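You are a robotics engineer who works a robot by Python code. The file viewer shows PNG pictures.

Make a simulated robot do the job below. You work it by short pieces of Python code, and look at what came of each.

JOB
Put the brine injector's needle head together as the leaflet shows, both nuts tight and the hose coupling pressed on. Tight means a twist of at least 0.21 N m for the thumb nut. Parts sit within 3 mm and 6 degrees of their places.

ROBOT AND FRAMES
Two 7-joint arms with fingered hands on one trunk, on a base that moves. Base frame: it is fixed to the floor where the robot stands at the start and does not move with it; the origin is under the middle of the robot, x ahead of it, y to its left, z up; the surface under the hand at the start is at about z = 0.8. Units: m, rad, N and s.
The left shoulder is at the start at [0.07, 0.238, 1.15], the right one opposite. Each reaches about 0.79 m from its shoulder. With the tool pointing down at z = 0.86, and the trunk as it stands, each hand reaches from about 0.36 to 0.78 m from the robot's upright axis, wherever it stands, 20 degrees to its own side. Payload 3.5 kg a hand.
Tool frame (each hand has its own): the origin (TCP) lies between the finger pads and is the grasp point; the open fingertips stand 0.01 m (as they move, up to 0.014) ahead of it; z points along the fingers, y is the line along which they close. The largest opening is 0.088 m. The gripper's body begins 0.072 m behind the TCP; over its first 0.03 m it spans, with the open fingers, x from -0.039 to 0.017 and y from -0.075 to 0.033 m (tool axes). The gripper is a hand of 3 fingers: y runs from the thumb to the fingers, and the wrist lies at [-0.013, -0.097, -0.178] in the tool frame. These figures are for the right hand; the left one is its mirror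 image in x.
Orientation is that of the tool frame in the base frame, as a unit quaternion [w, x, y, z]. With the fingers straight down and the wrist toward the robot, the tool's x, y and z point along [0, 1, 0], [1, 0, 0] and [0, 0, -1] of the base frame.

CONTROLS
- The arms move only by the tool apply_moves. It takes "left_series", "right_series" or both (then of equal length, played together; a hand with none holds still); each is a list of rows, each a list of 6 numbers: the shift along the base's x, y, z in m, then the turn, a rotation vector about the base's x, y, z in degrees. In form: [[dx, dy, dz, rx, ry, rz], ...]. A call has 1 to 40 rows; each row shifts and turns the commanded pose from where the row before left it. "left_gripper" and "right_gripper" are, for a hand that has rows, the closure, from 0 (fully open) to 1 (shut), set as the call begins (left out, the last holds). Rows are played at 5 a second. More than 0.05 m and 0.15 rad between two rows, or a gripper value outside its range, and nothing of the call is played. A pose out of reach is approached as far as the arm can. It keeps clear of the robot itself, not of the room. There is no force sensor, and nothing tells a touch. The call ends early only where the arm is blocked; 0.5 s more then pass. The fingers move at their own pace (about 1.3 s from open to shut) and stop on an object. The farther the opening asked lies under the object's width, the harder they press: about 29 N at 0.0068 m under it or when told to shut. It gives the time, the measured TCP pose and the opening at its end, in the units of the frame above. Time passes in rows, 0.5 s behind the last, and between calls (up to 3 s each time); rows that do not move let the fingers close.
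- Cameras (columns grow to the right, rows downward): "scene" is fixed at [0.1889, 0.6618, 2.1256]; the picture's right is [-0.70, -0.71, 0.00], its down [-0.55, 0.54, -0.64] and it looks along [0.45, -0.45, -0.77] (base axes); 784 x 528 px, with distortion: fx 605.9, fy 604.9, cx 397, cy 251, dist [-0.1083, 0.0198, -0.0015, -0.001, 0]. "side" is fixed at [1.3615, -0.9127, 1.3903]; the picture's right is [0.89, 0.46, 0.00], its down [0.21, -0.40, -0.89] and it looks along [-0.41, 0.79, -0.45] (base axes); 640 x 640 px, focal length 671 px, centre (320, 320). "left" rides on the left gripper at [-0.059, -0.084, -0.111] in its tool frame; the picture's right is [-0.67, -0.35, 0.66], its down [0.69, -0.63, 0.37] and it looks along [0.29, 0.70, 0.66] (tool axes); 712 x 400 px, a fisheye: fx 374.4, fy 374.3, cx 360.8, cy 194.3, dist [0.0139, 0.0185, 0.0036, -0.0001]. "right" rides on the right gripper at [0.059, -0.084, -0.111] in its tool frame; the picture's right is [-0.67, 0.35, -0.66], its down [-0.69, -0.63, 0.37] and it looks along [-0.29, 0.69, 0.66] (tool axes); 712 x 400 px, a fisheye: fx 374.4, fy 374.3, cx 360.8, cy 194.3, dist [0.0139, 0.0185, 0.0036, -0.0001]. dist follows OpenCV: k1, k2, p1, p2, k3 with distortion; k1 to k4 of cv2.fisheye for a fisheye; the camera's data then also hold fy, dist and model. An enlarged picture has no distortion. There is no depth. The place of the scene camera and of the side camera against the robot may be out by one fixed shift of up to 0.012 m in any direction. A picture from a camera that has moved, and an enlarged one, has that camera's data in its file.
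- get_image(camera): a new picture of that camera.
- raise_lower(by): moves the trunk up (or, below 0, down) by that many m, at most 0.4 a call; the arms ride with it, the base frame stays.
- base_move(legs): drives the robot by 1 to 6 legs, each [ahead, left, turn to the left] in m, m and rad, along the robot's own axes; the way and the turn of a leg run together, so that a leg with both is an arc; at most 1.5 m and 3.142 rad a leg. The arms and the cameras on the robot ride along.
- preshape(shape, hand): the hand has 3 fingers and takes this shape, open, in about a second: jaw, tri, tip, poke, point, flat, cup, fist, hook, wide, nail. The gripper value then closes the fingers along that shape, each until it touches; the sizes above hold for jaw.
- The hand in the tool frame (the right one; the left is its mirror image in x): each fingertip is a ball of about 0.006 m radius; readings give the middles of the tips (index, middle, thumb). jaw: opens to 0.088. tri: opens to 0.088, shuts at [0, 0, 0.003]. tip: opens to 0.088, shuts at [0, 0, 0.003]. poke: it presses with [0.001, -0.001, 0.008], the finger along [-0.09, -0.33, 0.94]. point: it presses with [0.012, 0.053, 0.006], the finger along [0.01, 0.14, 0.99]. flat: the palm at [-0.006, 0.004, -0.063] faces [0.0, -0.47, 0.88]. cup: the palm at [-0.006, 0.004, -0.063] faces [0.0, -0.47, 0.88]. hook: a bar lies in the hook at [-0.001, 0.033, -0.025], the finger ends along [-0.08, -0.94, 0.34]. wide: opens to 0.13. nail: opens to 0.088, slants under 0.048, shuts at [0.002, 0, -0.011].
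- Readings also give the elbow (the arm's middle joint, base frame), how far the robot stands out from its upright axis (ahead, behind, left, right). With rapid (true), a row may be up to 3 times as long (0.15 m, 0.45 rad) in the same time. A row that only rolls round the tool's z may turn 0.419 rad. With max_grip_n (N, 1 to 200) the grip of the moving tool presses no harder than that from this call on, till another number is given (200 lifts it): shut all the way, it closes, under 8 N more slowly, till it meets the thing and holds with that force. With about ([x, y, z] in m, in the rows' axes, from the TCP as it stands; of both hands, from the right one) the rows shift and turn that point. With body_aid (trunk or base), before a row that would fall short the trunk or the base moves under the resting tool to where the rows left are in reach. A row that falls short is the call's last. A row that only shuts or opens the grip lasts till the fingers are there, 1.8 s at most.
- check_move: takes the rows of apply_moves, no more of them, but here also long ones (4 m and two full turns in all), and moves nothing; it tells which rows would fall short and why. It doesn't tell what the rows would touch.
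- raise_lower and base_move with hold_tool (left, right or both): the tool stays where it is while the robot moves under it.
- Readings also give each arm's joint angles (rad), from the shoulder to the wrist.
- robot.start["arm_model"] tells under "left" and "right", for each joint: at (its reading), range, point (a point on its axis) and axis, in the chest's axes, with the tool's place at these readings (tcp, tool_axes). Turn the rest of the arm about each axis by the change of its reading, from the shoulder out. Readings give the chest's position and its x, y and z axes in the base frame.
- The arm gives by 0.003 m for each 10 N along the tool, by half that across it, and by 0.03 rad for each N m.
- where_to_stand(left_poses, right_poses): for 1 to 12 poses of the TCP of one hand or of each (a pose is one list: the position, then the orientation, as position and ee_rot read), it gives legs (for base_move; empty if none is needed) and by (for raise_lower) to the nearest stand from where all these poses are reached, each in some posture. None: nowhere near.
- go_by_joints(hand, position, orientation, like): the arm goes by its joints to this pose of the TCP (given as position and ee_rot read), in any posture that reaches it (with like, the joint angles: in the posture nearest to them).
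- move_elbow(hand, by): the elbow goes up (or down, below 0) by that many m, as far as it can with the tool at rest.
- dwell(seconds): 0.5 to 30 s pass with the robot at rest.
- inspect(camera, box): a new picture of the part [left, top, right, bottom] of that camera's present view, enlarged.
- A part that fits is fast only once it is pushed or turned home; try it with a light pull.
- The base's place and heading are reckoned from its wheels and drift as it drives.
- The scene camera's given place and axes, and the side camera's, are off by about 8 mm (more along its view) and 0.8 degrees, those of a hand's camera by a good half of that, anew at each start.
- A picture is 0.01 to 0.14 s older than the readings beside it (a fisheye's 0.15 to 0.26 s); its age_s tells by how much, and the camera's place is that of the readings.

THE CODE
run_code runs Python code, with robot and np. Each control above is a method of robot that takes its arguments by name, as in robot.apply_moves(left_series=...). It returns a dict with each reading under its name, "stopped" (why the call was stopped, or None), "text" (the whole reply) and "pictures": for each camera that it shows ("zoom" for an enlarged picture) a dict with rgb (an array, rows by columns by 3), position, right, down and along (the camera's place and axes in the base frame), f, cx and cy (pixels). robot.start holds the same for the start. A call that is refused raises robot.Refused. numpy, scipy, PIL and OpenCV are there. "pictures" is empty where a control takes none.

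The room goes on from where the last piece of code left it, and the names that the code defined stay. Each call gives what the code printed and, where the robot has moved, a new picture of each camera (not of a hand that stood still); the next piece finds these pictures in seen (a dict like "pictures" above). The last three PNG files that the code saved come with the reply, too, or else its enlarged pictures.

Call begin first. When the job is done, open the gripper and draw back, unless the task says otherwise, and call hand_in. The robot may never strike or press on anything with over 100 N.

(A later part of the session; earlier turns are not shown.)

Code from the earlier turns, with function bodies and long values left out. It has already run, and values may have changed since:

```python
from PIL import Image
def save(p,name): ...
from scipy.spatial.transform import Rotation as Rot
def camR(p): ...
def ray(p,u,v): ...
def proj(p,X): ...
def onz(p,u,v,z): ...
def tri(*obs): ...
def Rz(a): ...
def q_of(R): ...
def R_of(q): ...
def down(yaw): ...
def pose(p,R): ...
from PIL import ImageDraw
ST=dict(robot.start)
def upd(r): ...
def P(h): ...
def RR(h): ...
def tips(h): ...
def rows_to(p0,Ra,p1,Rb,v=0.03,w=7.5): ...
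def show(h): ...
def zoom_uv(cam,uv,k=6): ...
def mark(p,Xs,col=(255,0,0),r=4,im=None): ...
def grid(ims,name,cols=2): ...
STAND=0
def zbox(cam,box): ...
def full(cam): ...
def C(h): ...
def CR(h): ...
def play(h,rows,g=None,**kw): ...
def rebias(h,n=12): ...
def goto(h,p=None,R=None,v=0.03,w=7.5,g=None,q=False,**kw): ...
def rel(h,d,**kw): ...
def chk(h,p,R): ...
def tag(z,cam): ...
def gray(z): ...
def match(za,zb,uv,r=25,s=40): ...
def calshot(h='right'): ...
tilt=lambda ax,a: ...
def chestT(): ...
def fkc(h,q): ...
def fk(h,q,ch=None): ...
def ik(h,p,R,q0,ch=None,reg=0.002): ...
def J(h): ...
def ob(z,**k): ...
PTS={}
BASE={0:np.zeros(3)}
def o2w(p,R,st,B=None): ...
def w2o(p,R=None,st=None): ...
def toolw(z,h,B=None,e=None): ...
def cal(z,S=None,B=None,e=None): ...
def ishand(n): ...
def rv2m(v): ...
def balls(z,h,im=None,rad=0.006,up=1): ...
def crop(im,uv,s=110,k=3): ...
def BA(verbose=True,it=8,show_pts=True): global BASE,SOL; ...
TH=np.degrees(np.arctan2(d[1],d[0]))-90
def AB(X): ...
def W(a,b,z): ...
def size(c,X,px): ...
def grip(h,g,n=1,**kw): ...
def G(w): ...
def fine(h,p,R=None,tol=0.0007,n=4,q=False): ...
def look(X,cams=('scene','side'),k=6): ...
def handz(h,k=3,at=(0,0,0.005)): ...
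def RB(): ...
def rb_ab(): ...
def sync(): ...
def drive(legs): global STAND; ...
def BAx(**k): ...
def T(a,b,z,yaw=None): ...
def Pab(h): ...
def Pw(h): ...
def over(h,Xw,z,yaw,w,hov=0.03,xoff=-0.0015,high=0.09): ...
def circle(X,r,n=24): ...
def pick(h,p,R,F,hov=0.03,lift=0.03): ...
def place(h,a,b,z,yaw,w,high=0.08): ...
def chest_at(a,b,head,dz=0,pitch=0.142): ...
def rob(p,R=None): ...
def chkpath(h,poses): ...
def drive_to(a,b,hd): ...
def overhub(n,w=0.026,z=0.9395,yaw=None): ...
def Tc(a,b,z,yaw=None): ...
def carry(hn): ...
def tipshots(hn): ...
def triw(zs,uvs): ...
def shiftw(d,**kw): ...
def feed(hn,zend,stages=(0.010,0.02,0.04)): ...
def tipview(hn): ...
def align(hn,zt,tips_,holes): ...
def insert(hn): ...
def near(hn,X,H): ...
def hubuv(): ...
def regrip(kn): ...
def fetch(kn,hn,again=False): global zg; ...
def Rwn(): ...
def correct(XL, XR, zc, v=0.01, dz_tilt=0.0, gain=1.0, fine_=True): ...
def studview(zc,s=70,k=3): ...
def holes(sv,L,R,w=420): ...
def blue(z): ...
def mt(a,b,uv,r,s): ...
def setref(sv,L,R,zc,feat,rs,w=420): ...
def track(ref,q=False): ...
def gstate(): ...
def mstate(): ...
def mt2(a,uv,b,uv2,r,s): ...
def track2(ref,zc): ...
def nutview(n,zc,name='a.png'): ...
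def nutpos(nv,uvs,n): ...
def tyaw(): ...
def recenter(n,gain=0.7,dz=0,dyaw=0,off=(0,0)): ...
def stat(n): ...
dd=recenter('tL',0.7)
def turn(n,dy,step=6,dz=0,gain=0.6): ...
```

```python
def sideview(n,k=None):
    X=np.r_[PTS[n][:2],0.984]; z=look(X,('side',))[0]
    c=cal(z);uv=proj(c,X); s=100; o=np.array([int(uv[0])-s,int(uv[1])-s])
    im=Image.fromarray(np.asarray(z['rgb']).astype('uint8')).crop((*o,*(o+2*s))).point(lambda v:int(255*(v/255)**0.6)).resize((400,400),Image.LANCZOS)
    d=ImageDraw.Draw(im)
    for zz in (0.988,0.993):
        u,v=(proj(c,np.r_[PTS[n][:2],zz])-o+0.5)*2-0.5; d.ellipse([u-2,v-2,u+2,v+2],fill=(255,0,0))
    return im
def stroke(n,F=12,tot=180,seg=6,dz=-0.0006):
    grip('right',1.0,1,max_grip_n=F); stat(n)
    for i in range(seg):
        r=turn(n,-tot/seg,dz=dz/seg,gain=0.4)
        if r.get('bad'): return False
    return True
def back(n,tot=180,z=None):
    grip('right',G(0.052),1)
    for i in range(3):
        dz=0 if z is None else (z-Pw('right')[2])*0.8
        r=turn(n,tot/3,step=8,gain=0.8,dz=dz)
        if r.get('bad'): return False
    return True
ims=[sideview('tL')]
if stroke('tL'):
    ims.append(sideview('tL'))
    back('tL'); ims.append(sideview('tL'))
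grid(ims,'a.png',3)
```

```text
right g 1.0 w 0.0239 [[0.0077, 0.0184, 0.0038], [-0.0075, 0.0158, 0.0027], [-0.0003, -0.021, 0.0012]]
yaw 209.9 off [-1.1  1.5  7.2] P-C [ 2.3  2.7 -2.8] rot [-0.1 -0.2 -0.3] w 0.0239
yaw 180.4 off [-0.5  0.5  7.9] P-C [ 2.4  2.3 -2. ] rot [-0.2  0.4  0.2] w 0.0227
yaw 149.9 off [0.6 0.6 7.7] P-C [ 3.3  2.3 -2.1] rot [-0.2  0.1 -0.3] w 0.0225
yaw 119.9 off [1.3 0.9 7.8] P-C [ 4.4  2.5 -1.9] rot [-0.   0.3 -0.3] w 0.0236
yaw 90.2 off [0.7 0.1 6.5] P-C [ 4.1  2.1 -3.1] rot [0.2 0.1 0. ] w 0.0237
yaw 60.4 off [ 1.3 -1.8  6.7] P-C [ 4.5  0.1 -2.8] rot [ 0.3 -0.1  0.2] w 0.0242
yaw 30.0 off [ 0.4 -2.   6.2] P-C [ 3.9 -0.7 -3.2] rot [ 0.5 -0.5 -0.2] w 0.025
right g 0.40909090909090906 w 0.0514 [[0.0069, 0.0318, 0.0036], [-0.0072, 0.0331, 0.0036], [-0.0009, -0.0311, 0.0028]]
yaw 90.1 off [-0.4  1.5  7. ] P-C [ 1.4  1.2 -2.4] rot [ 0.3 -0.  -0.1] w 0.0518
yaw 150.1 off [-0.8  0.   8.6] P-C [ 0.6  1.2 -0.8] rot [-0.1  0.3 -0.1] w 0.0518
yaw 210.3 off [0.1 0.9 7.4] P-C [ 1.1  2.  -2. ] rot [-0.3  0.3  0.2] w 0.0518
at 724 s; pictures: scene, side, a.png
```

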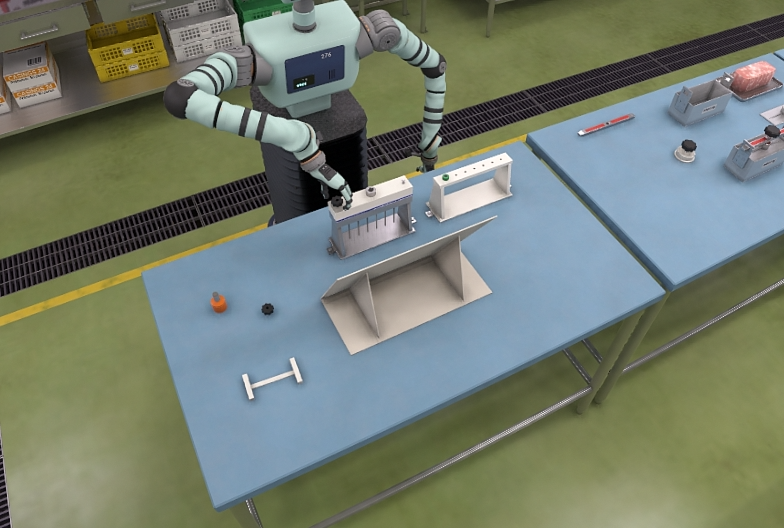

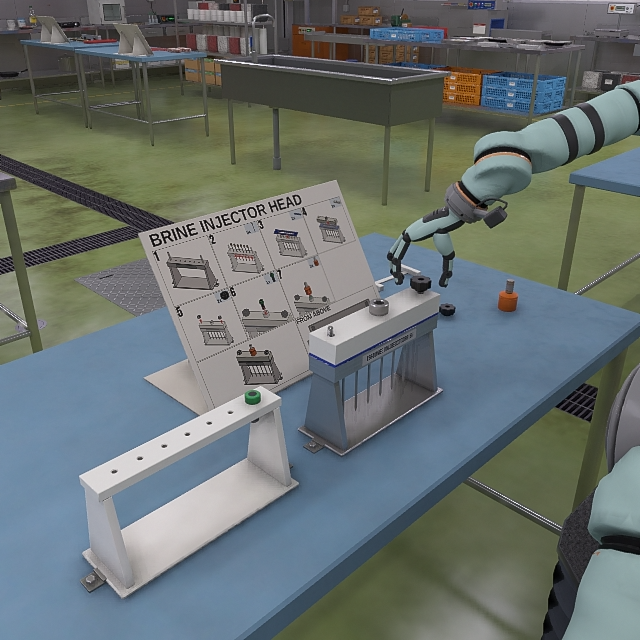

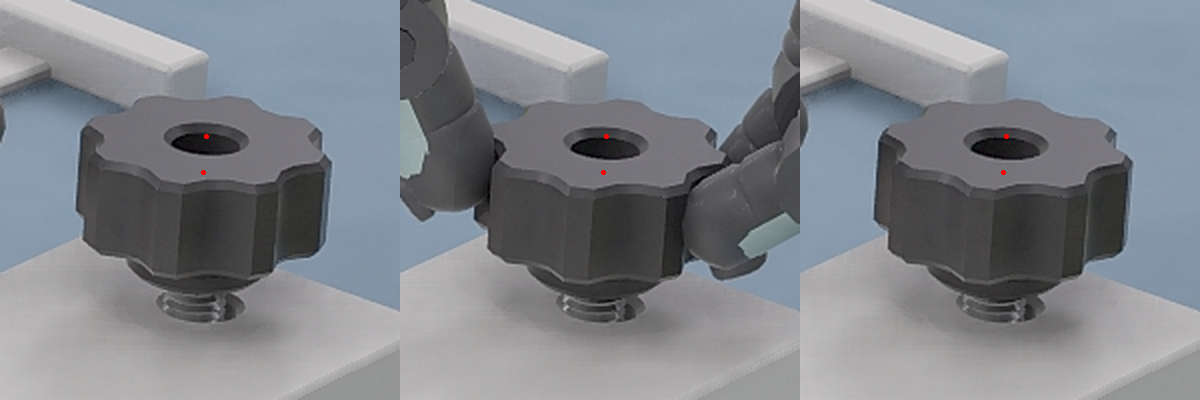

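```python
print(list(PTS.keys()))
ims=[]
for n in ('tR','bC'):
    X=PTS[n]
    for z in look(X):
        c=cal(z);uv=proj(c,X); s=100; o=np.array([int(uv[0])-s,int(uv[1])-s+20])
        im=Image.fromarray(np.asarray(z['rgb']).astype('uint8')).crop((*o,*(o+2*s))).resize((400,400),Image.LANCZOS)
        d=ImageDraw.Draw(im); u,v=(uv-o+0.5)*2-0.5; d.ellipse([u-2,v-2,u+2,v+2],fill=(255,0,0)); ims.append(im)
grid(ims,'a.png',4)
```

```text
['cT', 'fT', 'gL', 'gR', 'h0', 'h1', 'h2', 'h3', 'h4', 'h5', 'k0', 'k0t', 'k1', 'k2', 'k3', 'k4', 'k5', 'lL', 'lR', 'mC', 'mL', 'mR', 'n1', 'n2', 'sA', 'sB', 'sC', 'sD', 'tL', 'tR', 'n1b', 'c2T', 'm2C', 'm2L', 'm2R', 'nA', 'nB', 'bC']
at 724 s; pictures: a.png
```

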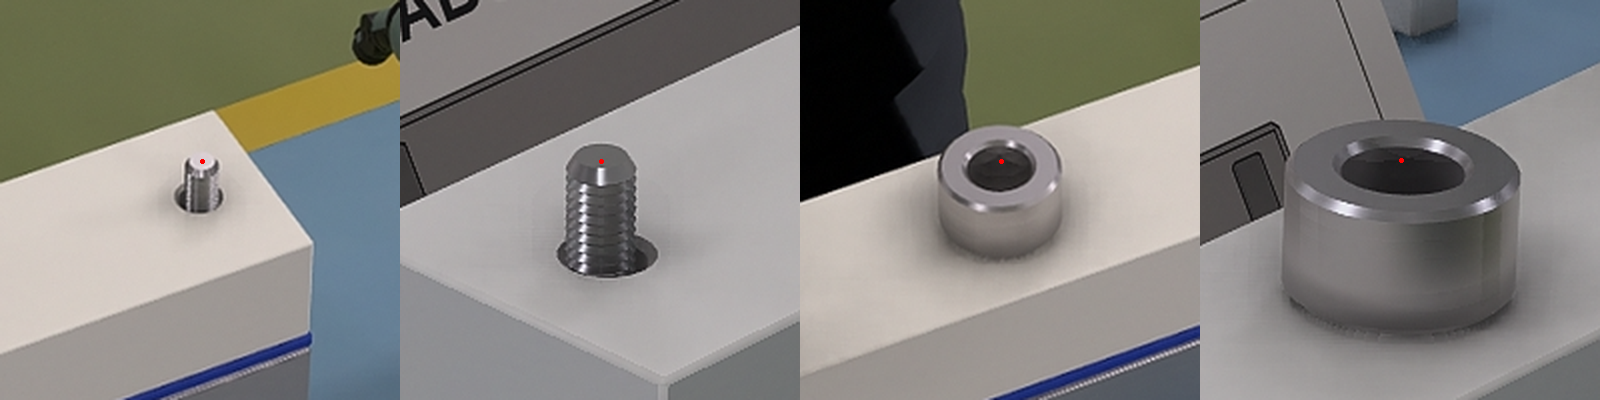

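```python
ims=[]
for i in range(3):
    if not stroke('tL',seg=4): break
    if not back('tL',z=0.9890-0.0006*(i+1)): break
    ims.append(sideview('tL'))
grid(ims,'a.png',3)
```

```text
right g 1.0 w 0.0233 [[0.0073, 0.0183, 0.0035], [-0.0069, 0.017, 0.0025], [0.0006, -0.0204, 0.0025]]
yaw 210.0 off [-0.4  0.9  7.6] P-C [ 0.6  2.1 -1.8] rot [-0.2  0.2 -0.2] w 0.0233
yaw 165.0 off [0.4 1.2 7.2] P-C [ 1.5  2.6 -2. ] rot [-0.2  0.2 -0.1] w 0.0252
yaw 120.3 off [0.9 1.5 6.3] P-C [ 2.3  3.1 -2.8] rot [0.1 0.3 0.1] w 0.023
yaw 75.3 off [ 2.3 -1.4  8. ] P-C [ 3.4  0.3 -0.9] rot [ 0.2 -0.   0.1] w 0.0236
yaw 30.5 off [ 1.4 -1.7  7.9] P-C [ 3.1 -0.5 -0.9] rot [ 0.4 -0.4  0.3] w 0.0245
right g 0.40909090909090906 w 0.05 [[0.0065, 0.0324, 0.0033], [-0.0068, 0.0324, 0.0035], [0.0001, -0.033, 0.0024]]
yaw 90.4 off [ 0.6 -0.4  6.2] P-C [ 2.7  0.  -0.9] rot [ 0.2 -0.   0.2] w 0.05
yaw 150.2 off [-1.9  0.8  7.1] P-C [ 1.   1.4 -0.5] rot [0. 0. 0.] w 0.05
yaw 210.0 off [0.4 1.9 7.6] P-C [2.3 2.8 0.3] rot [-0.2  0.1 -0.2] w 0.05
right g 1.0 w 0.0231 [[0.0078, 0.0195, 0.0046], [-0.007, 0.0174, 0.0031], [0.0007, -0.0194, 0.003]]
yaw 209.9 off [0.2 1.3 7.5] P-C [1.9 2.3 0.2] rot [-0.2  0.1 -0.3] w 0.0231
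yaw 165.1 off [ 2.3 -0.2  7.7] P-C [3.7 0.8 0.5] rot [-0.1 -0.  -0.1] w 0.0234
yaw 120.3 off [1.5 1.5 7.9] P-C [4.2 2.4 0.9] rot [-0.1 -0.1  0.1] w 0.0237
yaw 75.1 off [ 2.7 -0.1  7.3] P-C [5.7 0.9 0.4] rot [ 0.1 -0.1 -0.1] w 0.0232
yaw 30.2 off [ 0.4 -2.9  6.2] P-C [ 3.7 -1.5 -0.5] rot [ 0.3 -0.1 -0. ] w 0.0229
right g 0.40909090909090906 w 0.05 [[0.0076, 0.0319, 0.0036], [-0.0062, 0.0322, 0.0037], [-0.0005, -0.0317, 0.0019]]
yaw 90.3 off [-1.4 -1.5  6.6] P-C [ 1.2 -0.5  0.7] rot [ 0.2 -0.   0.1] w 0.0506
yaw 150.6 off [ 0.8 -0.1  8. ] P-C [ 2.3 -0.7  2.4] rot [ 0.2 -0.   0.4] w 0.0506
yaw 210.3 off [0.4 1.7 5.7] P-C [3.  1.  1.5] rot [-0.3  0.5  0.2] w 0.0506
right g 1.0 w 0.026 [[0.0063, 0.0195, 0.0027], [-0.0072, 0.0166, 0.0027], [-0.001, -0.0191, 0.0025]]
yaw 210.3 off [-0.4 -0.   4.9] P-C [ 1.8 -0.5  0.7] rot [-0.2  0.2  0.2] w 0.026
yaw 165.6 off [1.4 1.5 4.5] P-C [3.8 0.5 0.5] rot [-0.1 -0.   0.4] w 0.0252
yaw 120.5 off [1.8 0.7 3.9] P-C [4.7 0.  0. ] rot [0.3 0.1 0.4] w 0.0249
yaw 75.3 off [ 2.1 -1.3  4.1] P-C [ 5.1 -1.9  0.4] rot [ 0.2 -0.4  0.1] w 0.0247
yaw 30.6 off [ 0.1 -2.9  5.3] P-C [ 3.4 -3.7  1.7] rot [-0.1 -0.3  0.4] w 0.0243
right g 0.40909090909090906 w 0.0509 [[0.0073, 0.0311, 0.0034], [-0.0067, 0.0325, 0.0037], [-0.0003, -0.0313, 0.0015]]
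yaw 90.7 off [-1.3 -1.   5.7] P-C [ 0.6 -1.   1.7] rot [ 0.3 -0.2  0.5] w 0.0506
yaw 150.5 off [2.1 1.8 5.1] P-C [3.5 0.3 1.1] rot [-0.   0.4  0.3] w 0.0506
yaw 210.8 off [-1.6  1.   5.5] P-C [1.7 1.5 1.1] rot [-0.1  0.2  0.6] w 0.0506
at 777 s; pictures: scene, side, a.png
```

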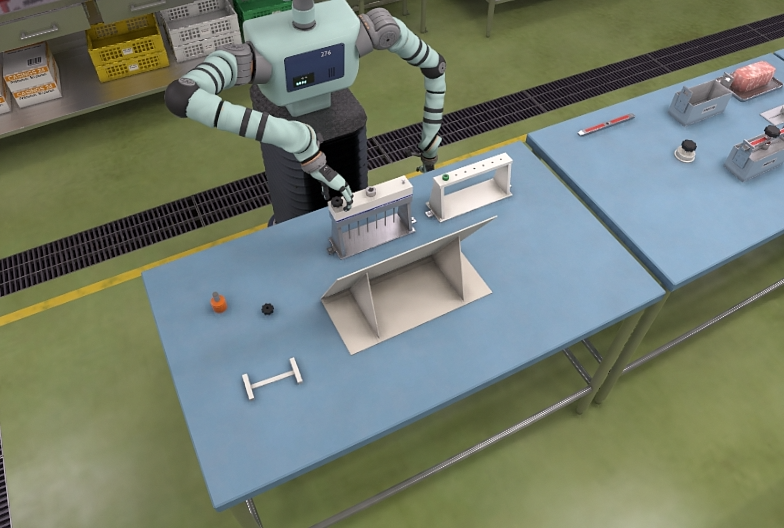

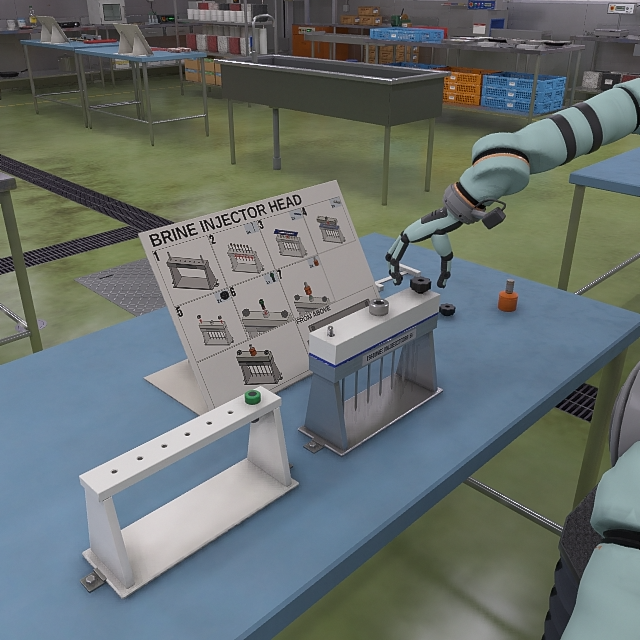

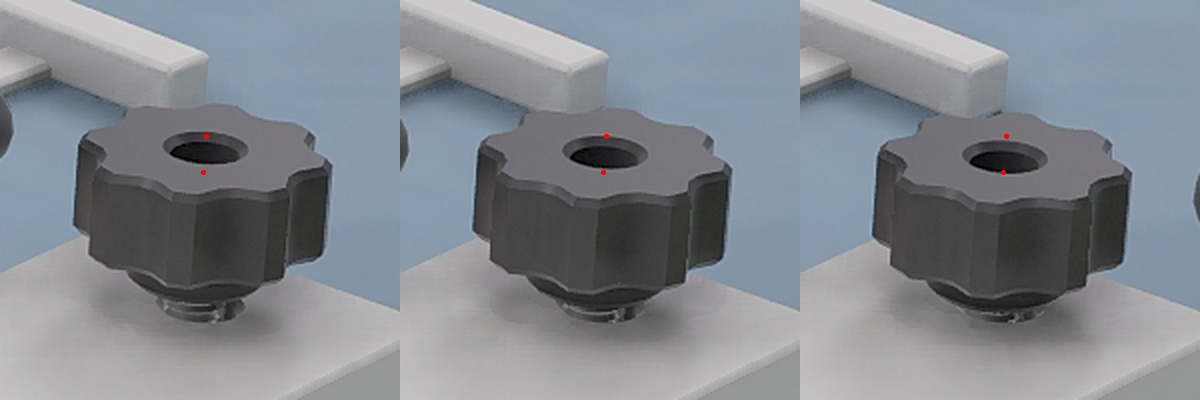

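```python
ims=[]
for i in range(2):
    if not stroke('tL',seg=4): break
    if not back('tL',z=0.9865-0.0005*(i+1)): break
    ims.append(sideview('tL'))
grid(ims,'a.png',3)
```

```text
right g 1.0 w 0.0242 [[0.0069, 0.0171, 0.0045], [-0.0069, 0.0152, 0.0037], [0.0001, -0.0209, 0.0018]]
yaw 210.4 off [-1.5  1.1  5.4] P-C [1.8 1.5 1. ] rot [-0.1  0.2  0.2] w 0.0242
yaw 165.5 off [-0.  -1.6  6. ] P-C [ 2.1 -0.9  1.8] rot [-0.1 -0.   0.3] w 0.0242
yaw 120.6 off [1.6 1.9 6.5] P-C [4.4 1.4 2.4] rot [0.  0.  0.4] w 0.023
yaw 75.8 off [ 1.6 -0.6  6.9] P-C [ 4.5 -0.5  3. ] rot [ 0.2 -0.3  0.6] w 0.0236
yaw 30.8 off [ 0.8 -2.   6.5] P-C [ 3.9 -2.   2.7] rot [ 0.2 -0.6  0.6] w 0.0245
right g 0.40909090909090906 w 0.0534 [[0.0076, 0.0321, 0.0039], [-0.0081, 0.0323, 0.0045], [0.0001, -0.0324, 0.0028]]
yaw 90.7 off [-0.1 -0.7  3.7] P-C [1.9 0.3 2. ] rot [ 0.2 -0.   0.5] w 0.0534
yaw 150.8 off [-1.5 -0.1  4.9] P-C [0.5 0.8 2.7] rot [0.2 0.1 0.6] w 0.0534
yaw 210.9 off [0.2 0.3 4.8] P-C [1. 1. 3.] rot [-0.1  0.3  0.7] w 0.0534
right g 1.0 w 0.0226 [[0.0079, 0.018, 0.0035], [-0.0084, 0.017, 0.0042], [0.0005, -0.0199, 0.0028]]
yaw 210.8 off [-0.4  1.6  4.5] P-C [0.8 2.4 2.7] rot [-0.1  0.3  0.6] w 0.0226
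yaw 165.5 off [-0.5  0.7  3.6] P-C [0.5 2.2 1.9] rot [0.1 0.2 0.3] w 0.0216
yaw 120.8 off [1.  0.  4.8] P-C [1.6 1.5 3.3] rot [ 0.  -0.2  0.6] w 0.0218
yaw 75.7 off [2.2 0.6 2.3] P-C [3.3 1.6 0.9] rot [0.4 0.  0.5] w 0.022
yaw 31.2 off [ 0.9 -0.8  4.2] P-C [2.6 0.6 3. ] rot [ 0.1 -0.3  1. ] w 0.0231
right g 0.40909090909090906 w 0.0515 [[0.0069, 0.0323, 0.0034], [-0.0079, 0.0314, 0.0029], [0.0004, -0.033, 0.0028]]
yaw 91.0 off [ 0.6 -1.7  4. ] P-C [ 1.7 -0.1  3. ] rot [0.  0.3 0.8] w 0.0522
yaw 151.2 off [-1.6 -0.2  4.7] P-C [0.1 0.5 3.8] rot [0.1 0.4 1. ] w 0.0522
yaw 211.1 off [0.2 0.5 4. ] P-C [0.8 0.9 3.7] rot [-0.3  0.1  0.9] w 0.0522
at 812 s; pictures: scene, side, a.png
```

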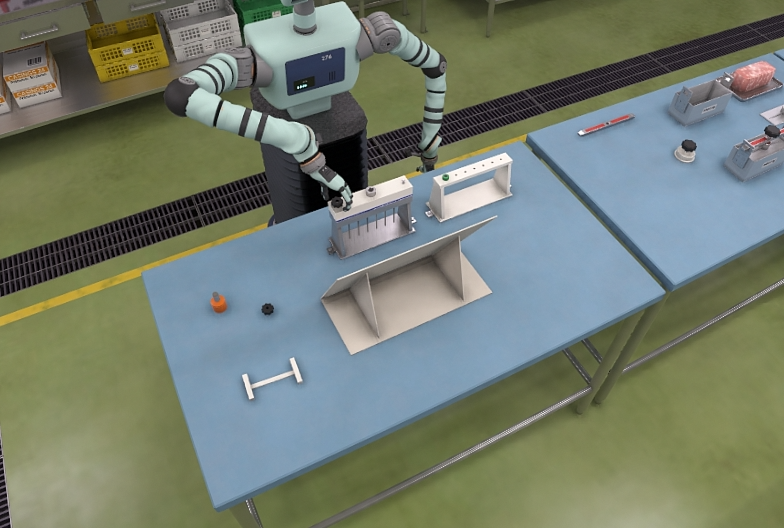

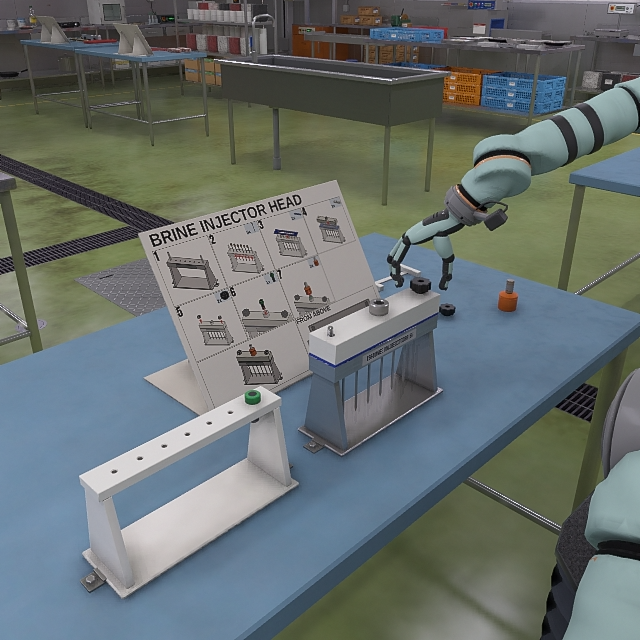

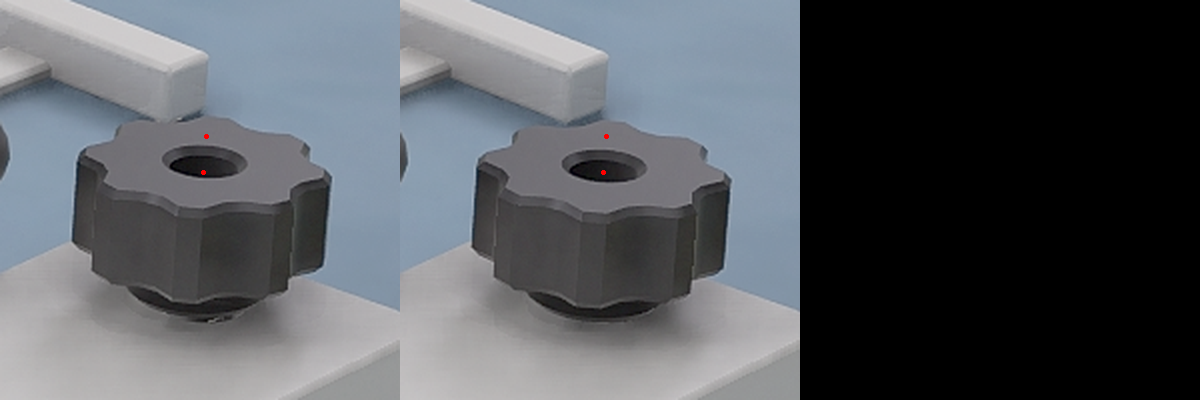

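```python
def handcrop(r=None):
    z=zbox('right',[290,195,410,315])
    return Image.fromarray(np.asarray(z['rgb']).astype('uint8')).point(lambda v:int(255*(v/255)**0.55)).resize((260,260),Image.LANCZOS)
def tips(): return np.round(np.array(ST['right_fingertips'])[:,:2]*1e3,1).tolist()
def stroke2(n,F=12,tot=180,seg=6,dz=-0.0006,wmax=0.0275):
    grip('right',1.0,1,max_grip_n=F); stat(n); ims=[handcrop()]
    for i in range(seg):
        r=turn(n,-tot/seg,dz=dz/seg,gain=0.4); print('    ',tips()); ims.append(handcrop())
        if r.get('bad'): break
    return ims
print(ST.get('chest'), [k for k in ST.keys()])
ims=stroke2('tL'); grid(ims,'b.png',4)
back('tL',z=0.9855); save(sideview('tL'),'a.png')
```

```text
None ['stopped', 'text', 'time_s', 'left_position', 'left_ee_rot', 'left_width', 'left_shape', 'left_fingertips', 'left_joint angles', 'left_elbow', 'right_position', 'right_ee_rot', 'right_width', 'right_shape', 'right_fingertips', 'right_joint angles', 'right_elbow', 'trunk travel left (down, up)', 'robot x, y, heading', 'stands out', 'chest position', 'chest axes', 'pictures', 'arm_model', "right joints allow a turn about the tool's z of", "left joints allow a turn about the tool's z of", 'cut short']
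right g 1.0 w 0.0273 [[0.0075, 0.0191, 0.0035], [-0.0073, 0.017, 0.0031], [-0.0005, -0.0189, 0.0022]]
yaw 210.9 off [-0.   0.3  4.1] P-C [0.5 0.7 3.8] rot [-0.1  0.   0.7] w 0.0273
yaw 181.0 off [1.4 1.1 4.3] P-C [2.1 1.2 4.1] rot [0.1 0.1 0.8] w 0.0261
     [[7.5, 19.1], [-7.3, 17.0], [-0.5, -18.9]]
yaw 151.2 off [1.8 0.7 4.1] P-C [3.1 1.  4. ] rot [-0.2  0.1  1. ] w 0.026
     [[6.9, 18.2], [-7.3, 17.0], [-0.5, -18.9]]
yaw 120.9 off [1.4 1.6 4. ] P-C [3.7 2.1 4. ] rot [0.1 0.1 0.7] w 0.0256
     [[6.9, 18.2], [-7.3, 17.0], [-0.7, -20.1]]
yaw 90.9 off [ 2.  -1.4  4.2] P-C [ 4.2 -0.6  4.3] rot [0.  0.  0.7] w 0.025
     [[6.9, 18.2], [-7.5, 17.3], [0.5, -20.0]]
yaw 61.1 off [ 1.3 -1.6  2.7] P-C [ 4.  -1.3  2.9] rot [ 0.3 -0.1  0.9] w 0.025
     [[7.3, 18.6], [-8.1, 17.6], [-0.7, -19.1]]
yaw 30.9 off [-0.4 -2.1  4.6] P-C [ 2.6 -2.1  4.9] rot [-0.1 -0.2  0.7] w 0.0256
     [[7.3, 18.6], [-8.1, 17.6], [0.4, -19.0]]
right g 0.40909090909090906 w 0.0504 [[0.0068, 0.0319, 0.0032], [-0.0081, 0.0323, 0.0035], [0.0003, -0.032, 0.0026]]
yaw 91.0 off [0.9 0.7 4.5] P-C [1.7 1.6 4.5] rot [0.2 0.4 0.8] w 0.0505
yaw 150.8 off [1.  0.6 1.7] P-C [2.6 1.7 2.2] rot [-0.2  0.1  0.6] w 0.0505
yaw 210.8 off [-1.3  0.8  5.1] P-C [1.3 2.8 3.8] rot [-0.3  0.1  0.6] w 0.0505
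Traceback (most recent call last):
  File "code101", line 13, in <module>
    back('tL',z=0.9855); save(sideview('tL'),'a.png')
                         ~~~~^^^^^^^^^^^^^^^^^^^^^^^^
  File "code1", line 4, in save
    Image.fromarray(np.asarray(p['rgb']).astype('uint8')).save(name)
                               ~^^^^^^^
TypeError: 'Image' object is not subscriptable
at 830 s; pictures: scene, side, b.png
```

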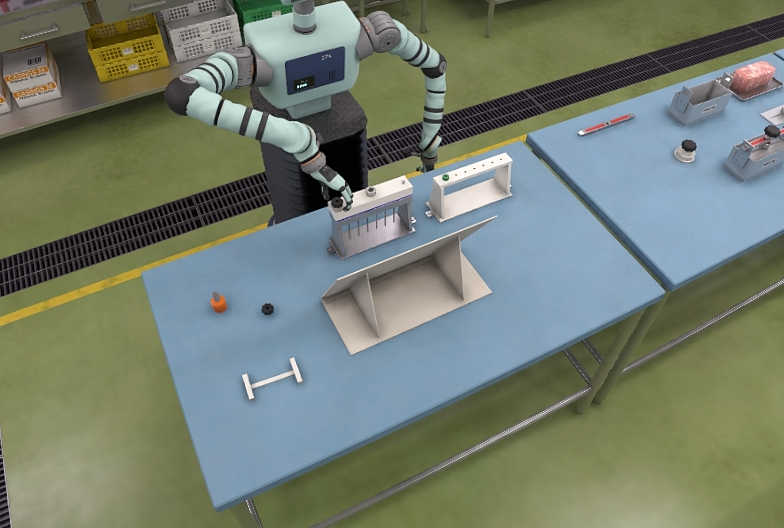

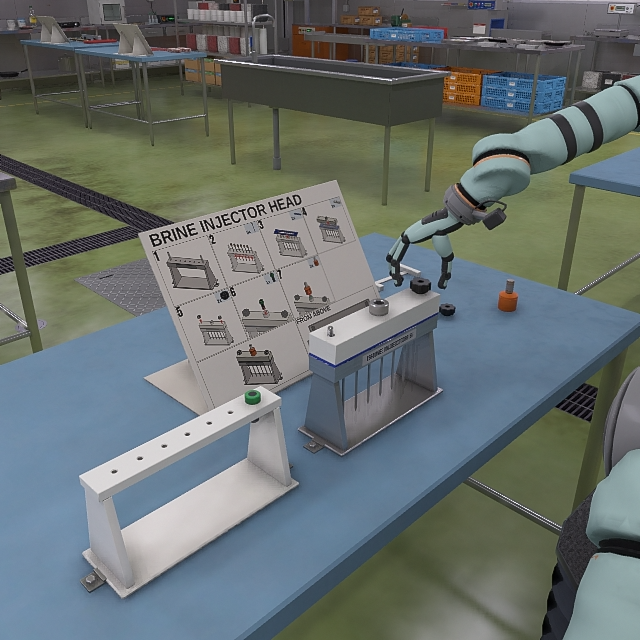

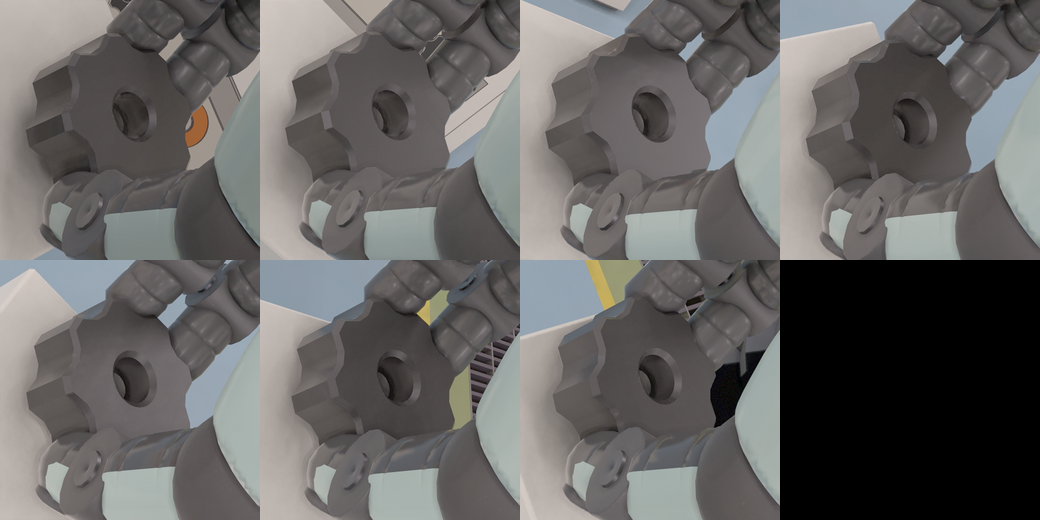

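```python
s0=sideview('tL')
ims=stroke2('tL'); grid(ims,'b.png',4)
back('tL',z=0.9852); grid([s0,sideview('tL')],'a.png',2)
```

```text
right g 1.0 w 0.0263 [[0.007, 0.0185, 0.0035], [-0.007, 0.0169, 0.0028], [0.0003, -0.021, 0.0024]]
yaw 210.8 off [-1.1  0.1  4.8] P-C [1.3 2.1 3.5] rot [-0.3  0.1  0.6] w 0.0263
yaw 180.8 off [0.  1.1 4.5] P-C [2.3 2.9 3.3] rot [-0.2  0.3  0.7] w 0.0255
     [[8.2, 16.8], [-8.3, 16.6], [-0.5, -19.7]]
yaw 150.7 off [1.3 0.4 3.9] P-C [3.4 2.4 2.8] rot [-0.2  0.1  0.5] w 0.0239
     [[7.2, 17.0], [-7.3, 16.9], [-0.5, -19.7]]
yaw 120.8 off [1.4 0.3 3.6] P-C [4.1 2.2 2.6] rot [0.2 0.2 0.6] w 0.0217
     [[6.2, 14.1], [-7.5, 14.6], [-2.2, -16.8]]
yaw 90.9 off [1.2 1.  4.8] P-C [4.6 2.9 3.9] rot [0.1 0.1 0.7] w 0.0207
     [[6.2, 14.1], [-6.9, 16.2], [-2.7, -17.4]]
yaw 60.7 off [ 2.1 -1.3  5. ] P-C [5.4 0.7 4.2] rot [ 0.2 -0.3  0.5] w 0.0203
     [[6.2, 14.1], [-6.9, 15.6], [-2.9, -16.1]]
yaw 31.3 off [ 0.1 -0.9  5.4] P-C [4.3 0.9 4.7] rot [ 0.3 -0.2  1.1] w 0.0182
     [[6.2, 14.1], [-6.4, 15.8], [-2.7, -16.0]]
right g 0.40909090909090906 w 0.0516 [[0.0079, 0.0319, 0.0043], [-0.0066, 0.0321, 0.0033], [-0.0009, -0.0331, 0.0019]]
yaw 90.7 off [0.4 0.1 3.7] P-C [3.  2.5 3.9] rot [ 0.2 -0.   0.5] w 0.052
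yaw 150.9 off [-0.9 -1.8  4.2] P-C [1.5 1.  4.5] rot [-0.2 -0.1  0.8] w 0.052
yaw 210.8 off [0.7 0.2 1.5] P-C [2.6 1.3 2.3] rot [ 0.  -0.2  0.6] w 0.052
at 849 s; pictures: scene, side, b.png, a.png
```

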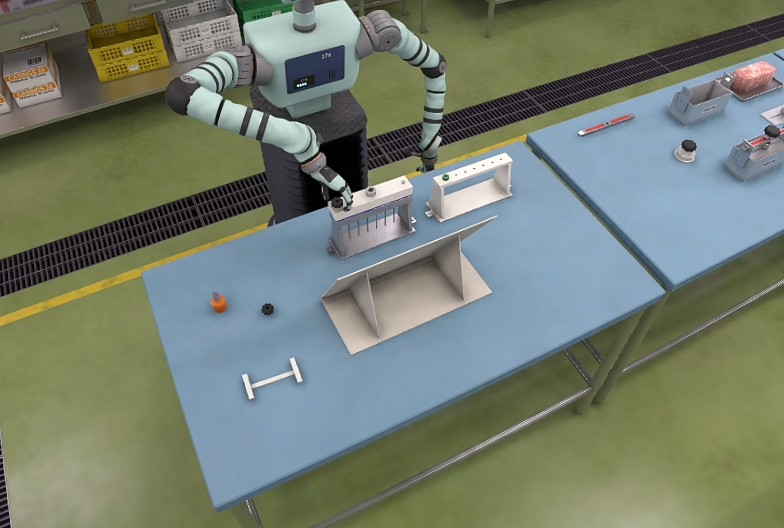

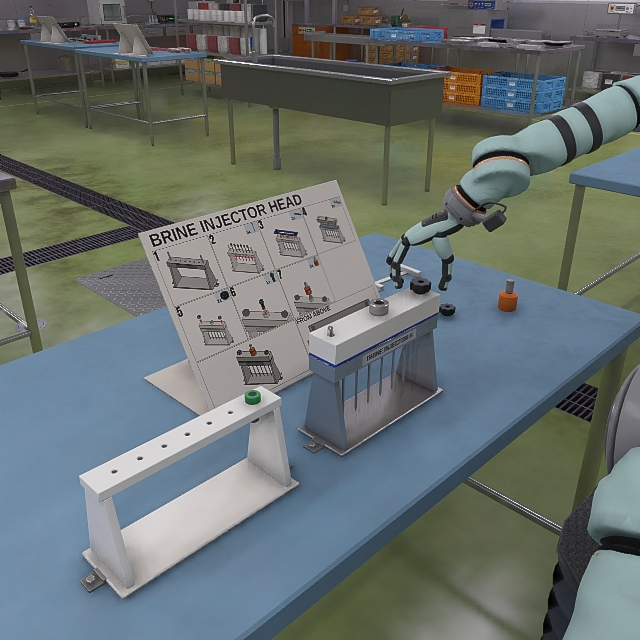

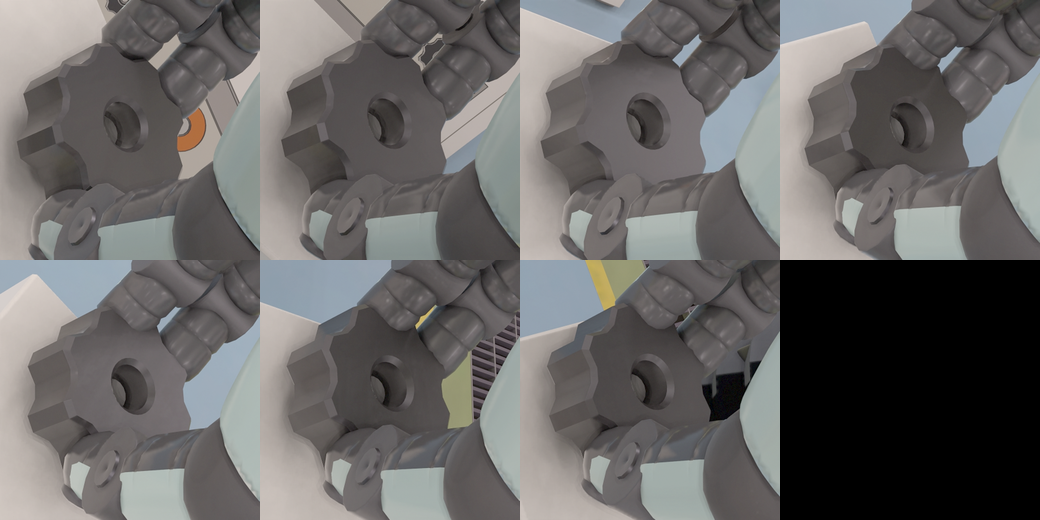

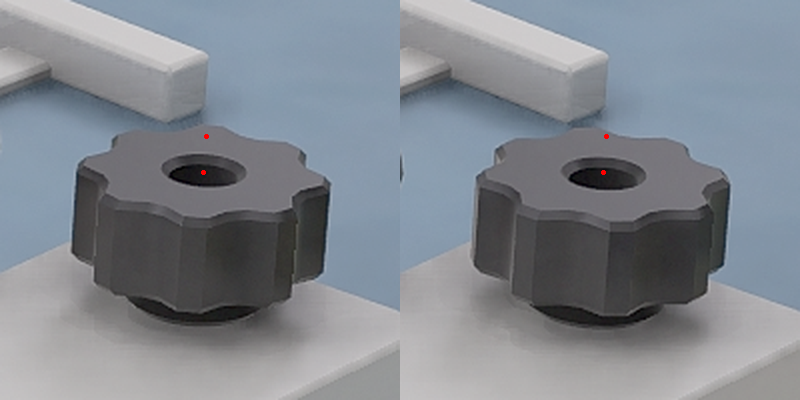

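```python
rel('right',[0,0,0.08],v=0.02)
print(AB(PTS['nB']),AB(PTS['nA']),ST['chest position'],ST['trunk travel left (down, up)'],rb_ab())
```

```text
right at [ 1.1325 -0.0278  1.0646] err mm [2.4 0.7 3.8] deg [ 0.04 -0.23  0.63] w 0.052
[0.9225 0.5729 0.8188] [0.993  0.5872 0.8188] [1.6023, -0.2973, 1.1478] [-0.225, 0.23] [   1.5792    0.1879 -179.9994]
at 851 s; pictures: scene, right, side
```

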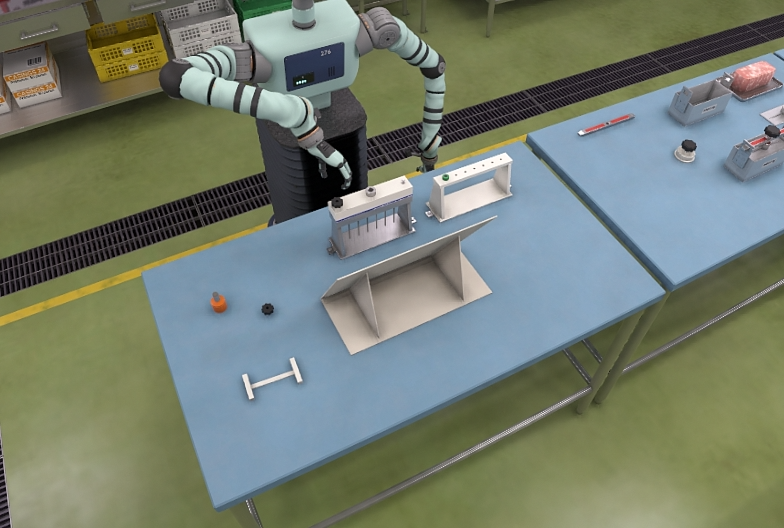

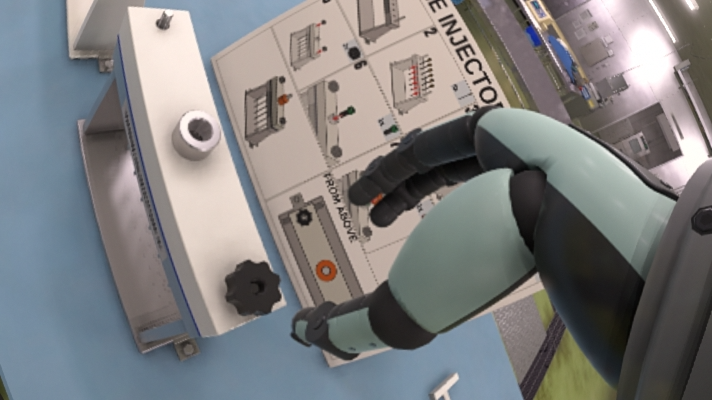

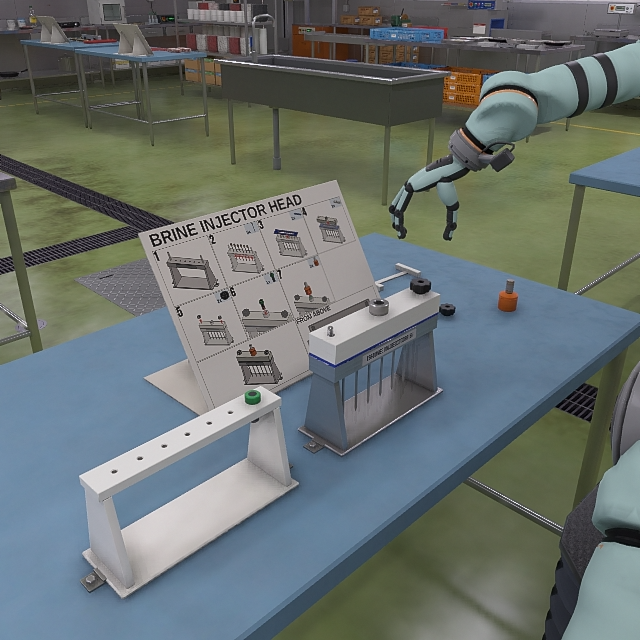

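```python
print(chkpath('right',[T(0.99,0.55,1.06,160),T(0.9225,0.5729,0.91,160),T(0.9225,0.5729,0.8165,160)]))
goto('right',*T(0.99,0.55,1.06,160),v=0.03)
pB,RB=over('right',PTS['nB'],0.8165,160,0.052,xoff=0)
PTS['nBx']=PTS['nB'].copy()
nv=nutview('nB',0.8188)
```

```text
every row is in reach
right fingertips at the last pose, as now bent (base frame): [[1.064, 0.272, 0.816], [1.073, 0.283, 0.817], [1.122, 0.24, 0.818]]
right at [1.154  0.2181 1.0628] err mm [3.1 1.8 2.8] deg [-0.05  0.1   0.79] w 0.052
fine right [-0.1  0.9  0.7] iters 2
at 858 s; pictures: scene, right, side, a.png
```

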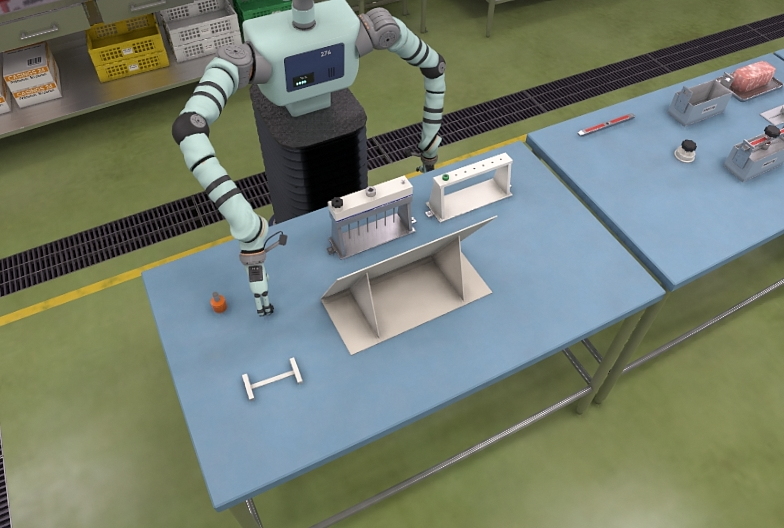

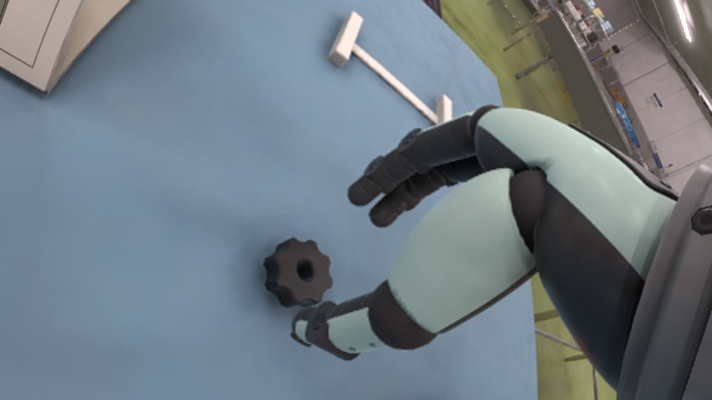

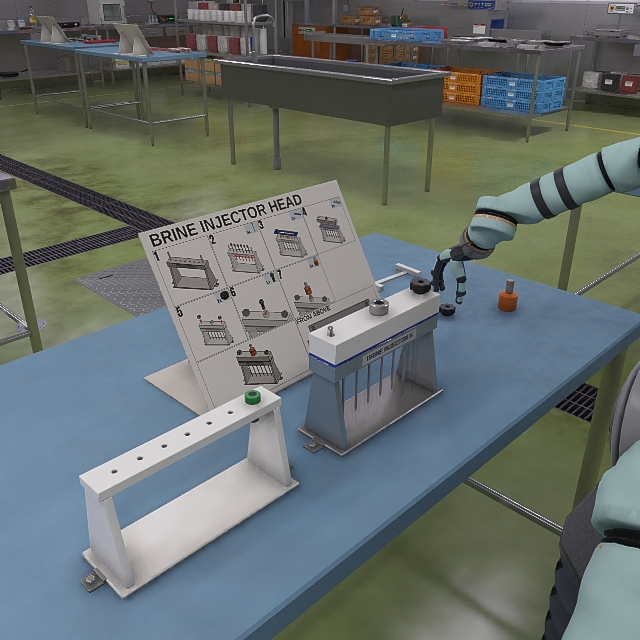

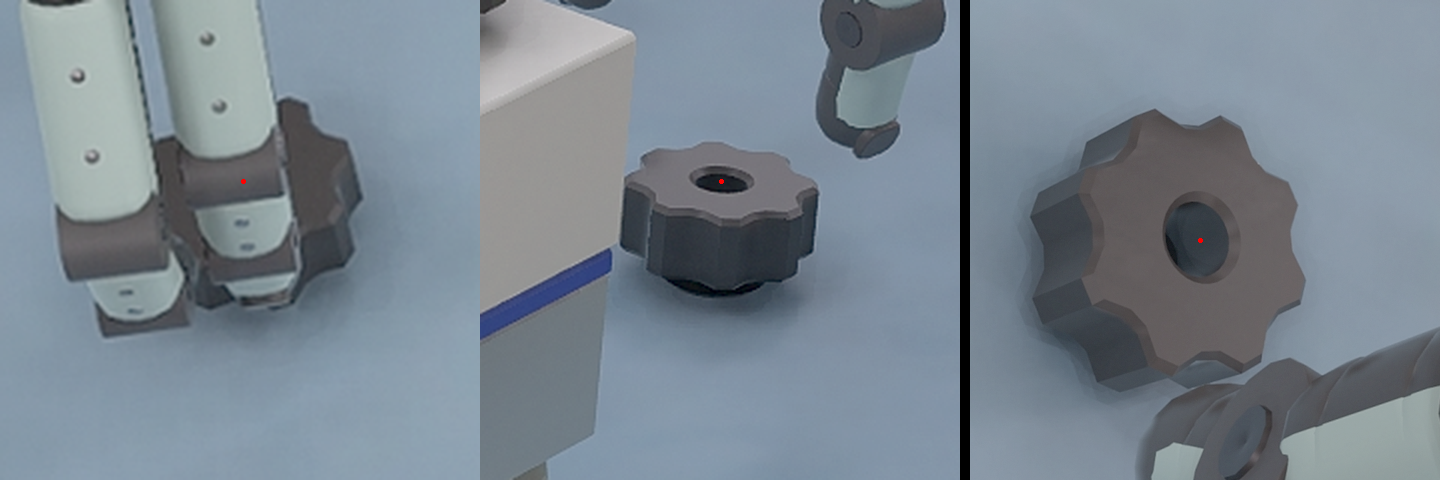

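```python
zB=pick('right',pB,RB,12)
print(zB,tips())
PTS['tmp']=Pw('right')
nv=nutview('tmp',Pw('right')[2]+0.003)
```

```text
fine right [-1.  -0.6 -0.4] iters 1
right g 1.0 w 0.0235 [[0.0075, 0.0156, 0.0033], [-0.0067, 0.0172, 0.0025], [0.0004, -0.0211, 0.0031]]
held w 0.0238
0.8162 [[7.5, 15.6], [-6.8, 15.9], [0.4, -21.1]]
at 863 s; pictures: scene, right, side, a.png
```

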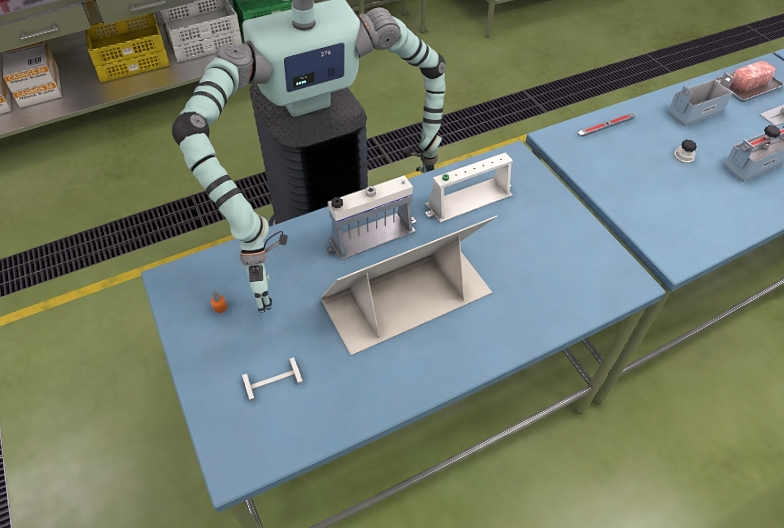

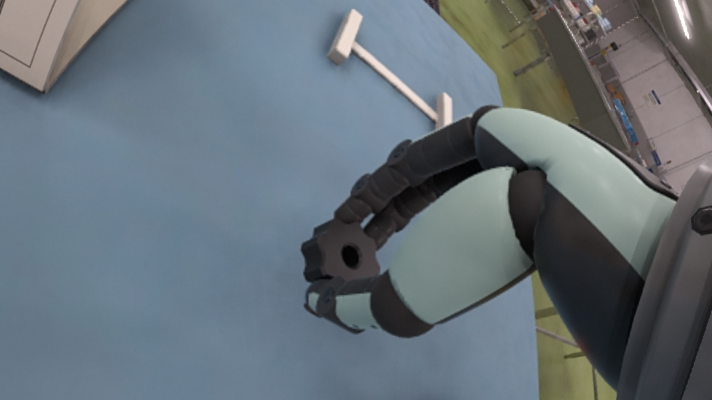

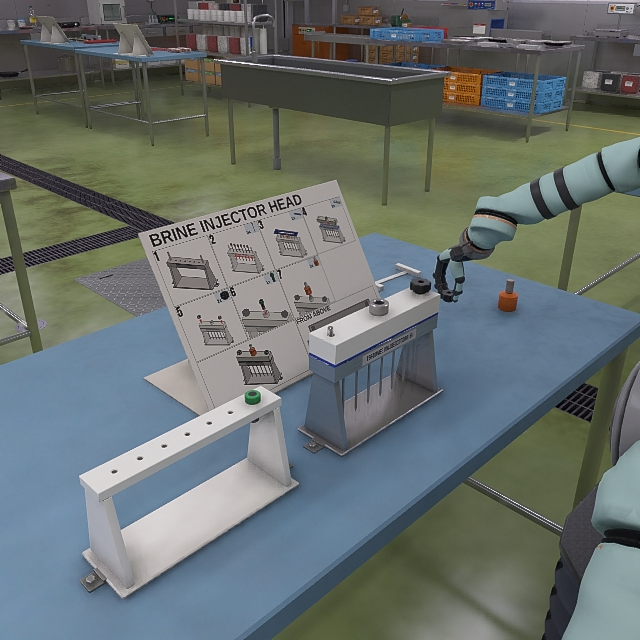

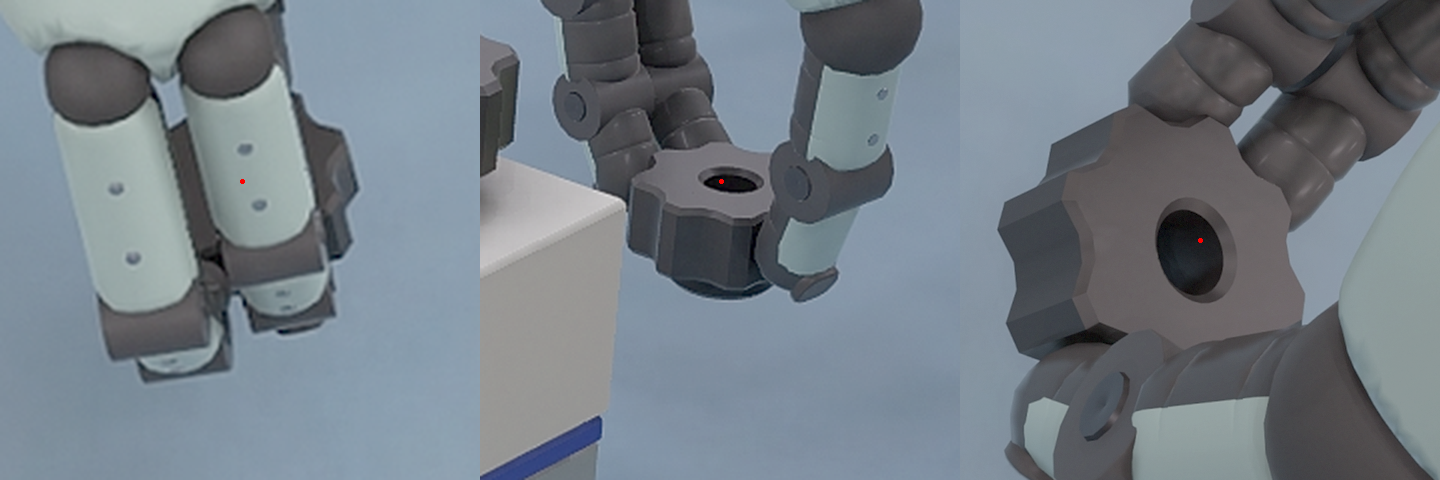

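```python
aR,bR=AB(PTS['tR'])[:2]
path=[T(0.95,0.55,1.06,165),T(1.06,0.40,1.06,190),T(aR,bR,1.05,220),T(aR,bR,0.99,220)]+[T(aR,bR,0.985,y) for y in (200,170,140,120,100,90,85,80,70)]
print(chkpath('right',path))
```

```text
right hand would fall short: row 9, 10, 11, 12, 13 (row 9: the arm would meet the robot's body; short by 0.0 m and 0.122 rad; no clear posture reaches the last pose from here; it does with the base 0.071 m ahead and 0.071 to the left; it does with the tool turned by [-0.419, 0.314, 0.0] rad about the base axes; with body_aid the robot looks for a place from which the rows are in reach)
right fingertips at the last pose, as now bent (base frame): [[1.082, -0.197, 0.985], [1.093, -0.205, 0.985], [1.066, -0.231, 0.985]]
at 863 s; pictures: scene, side
```

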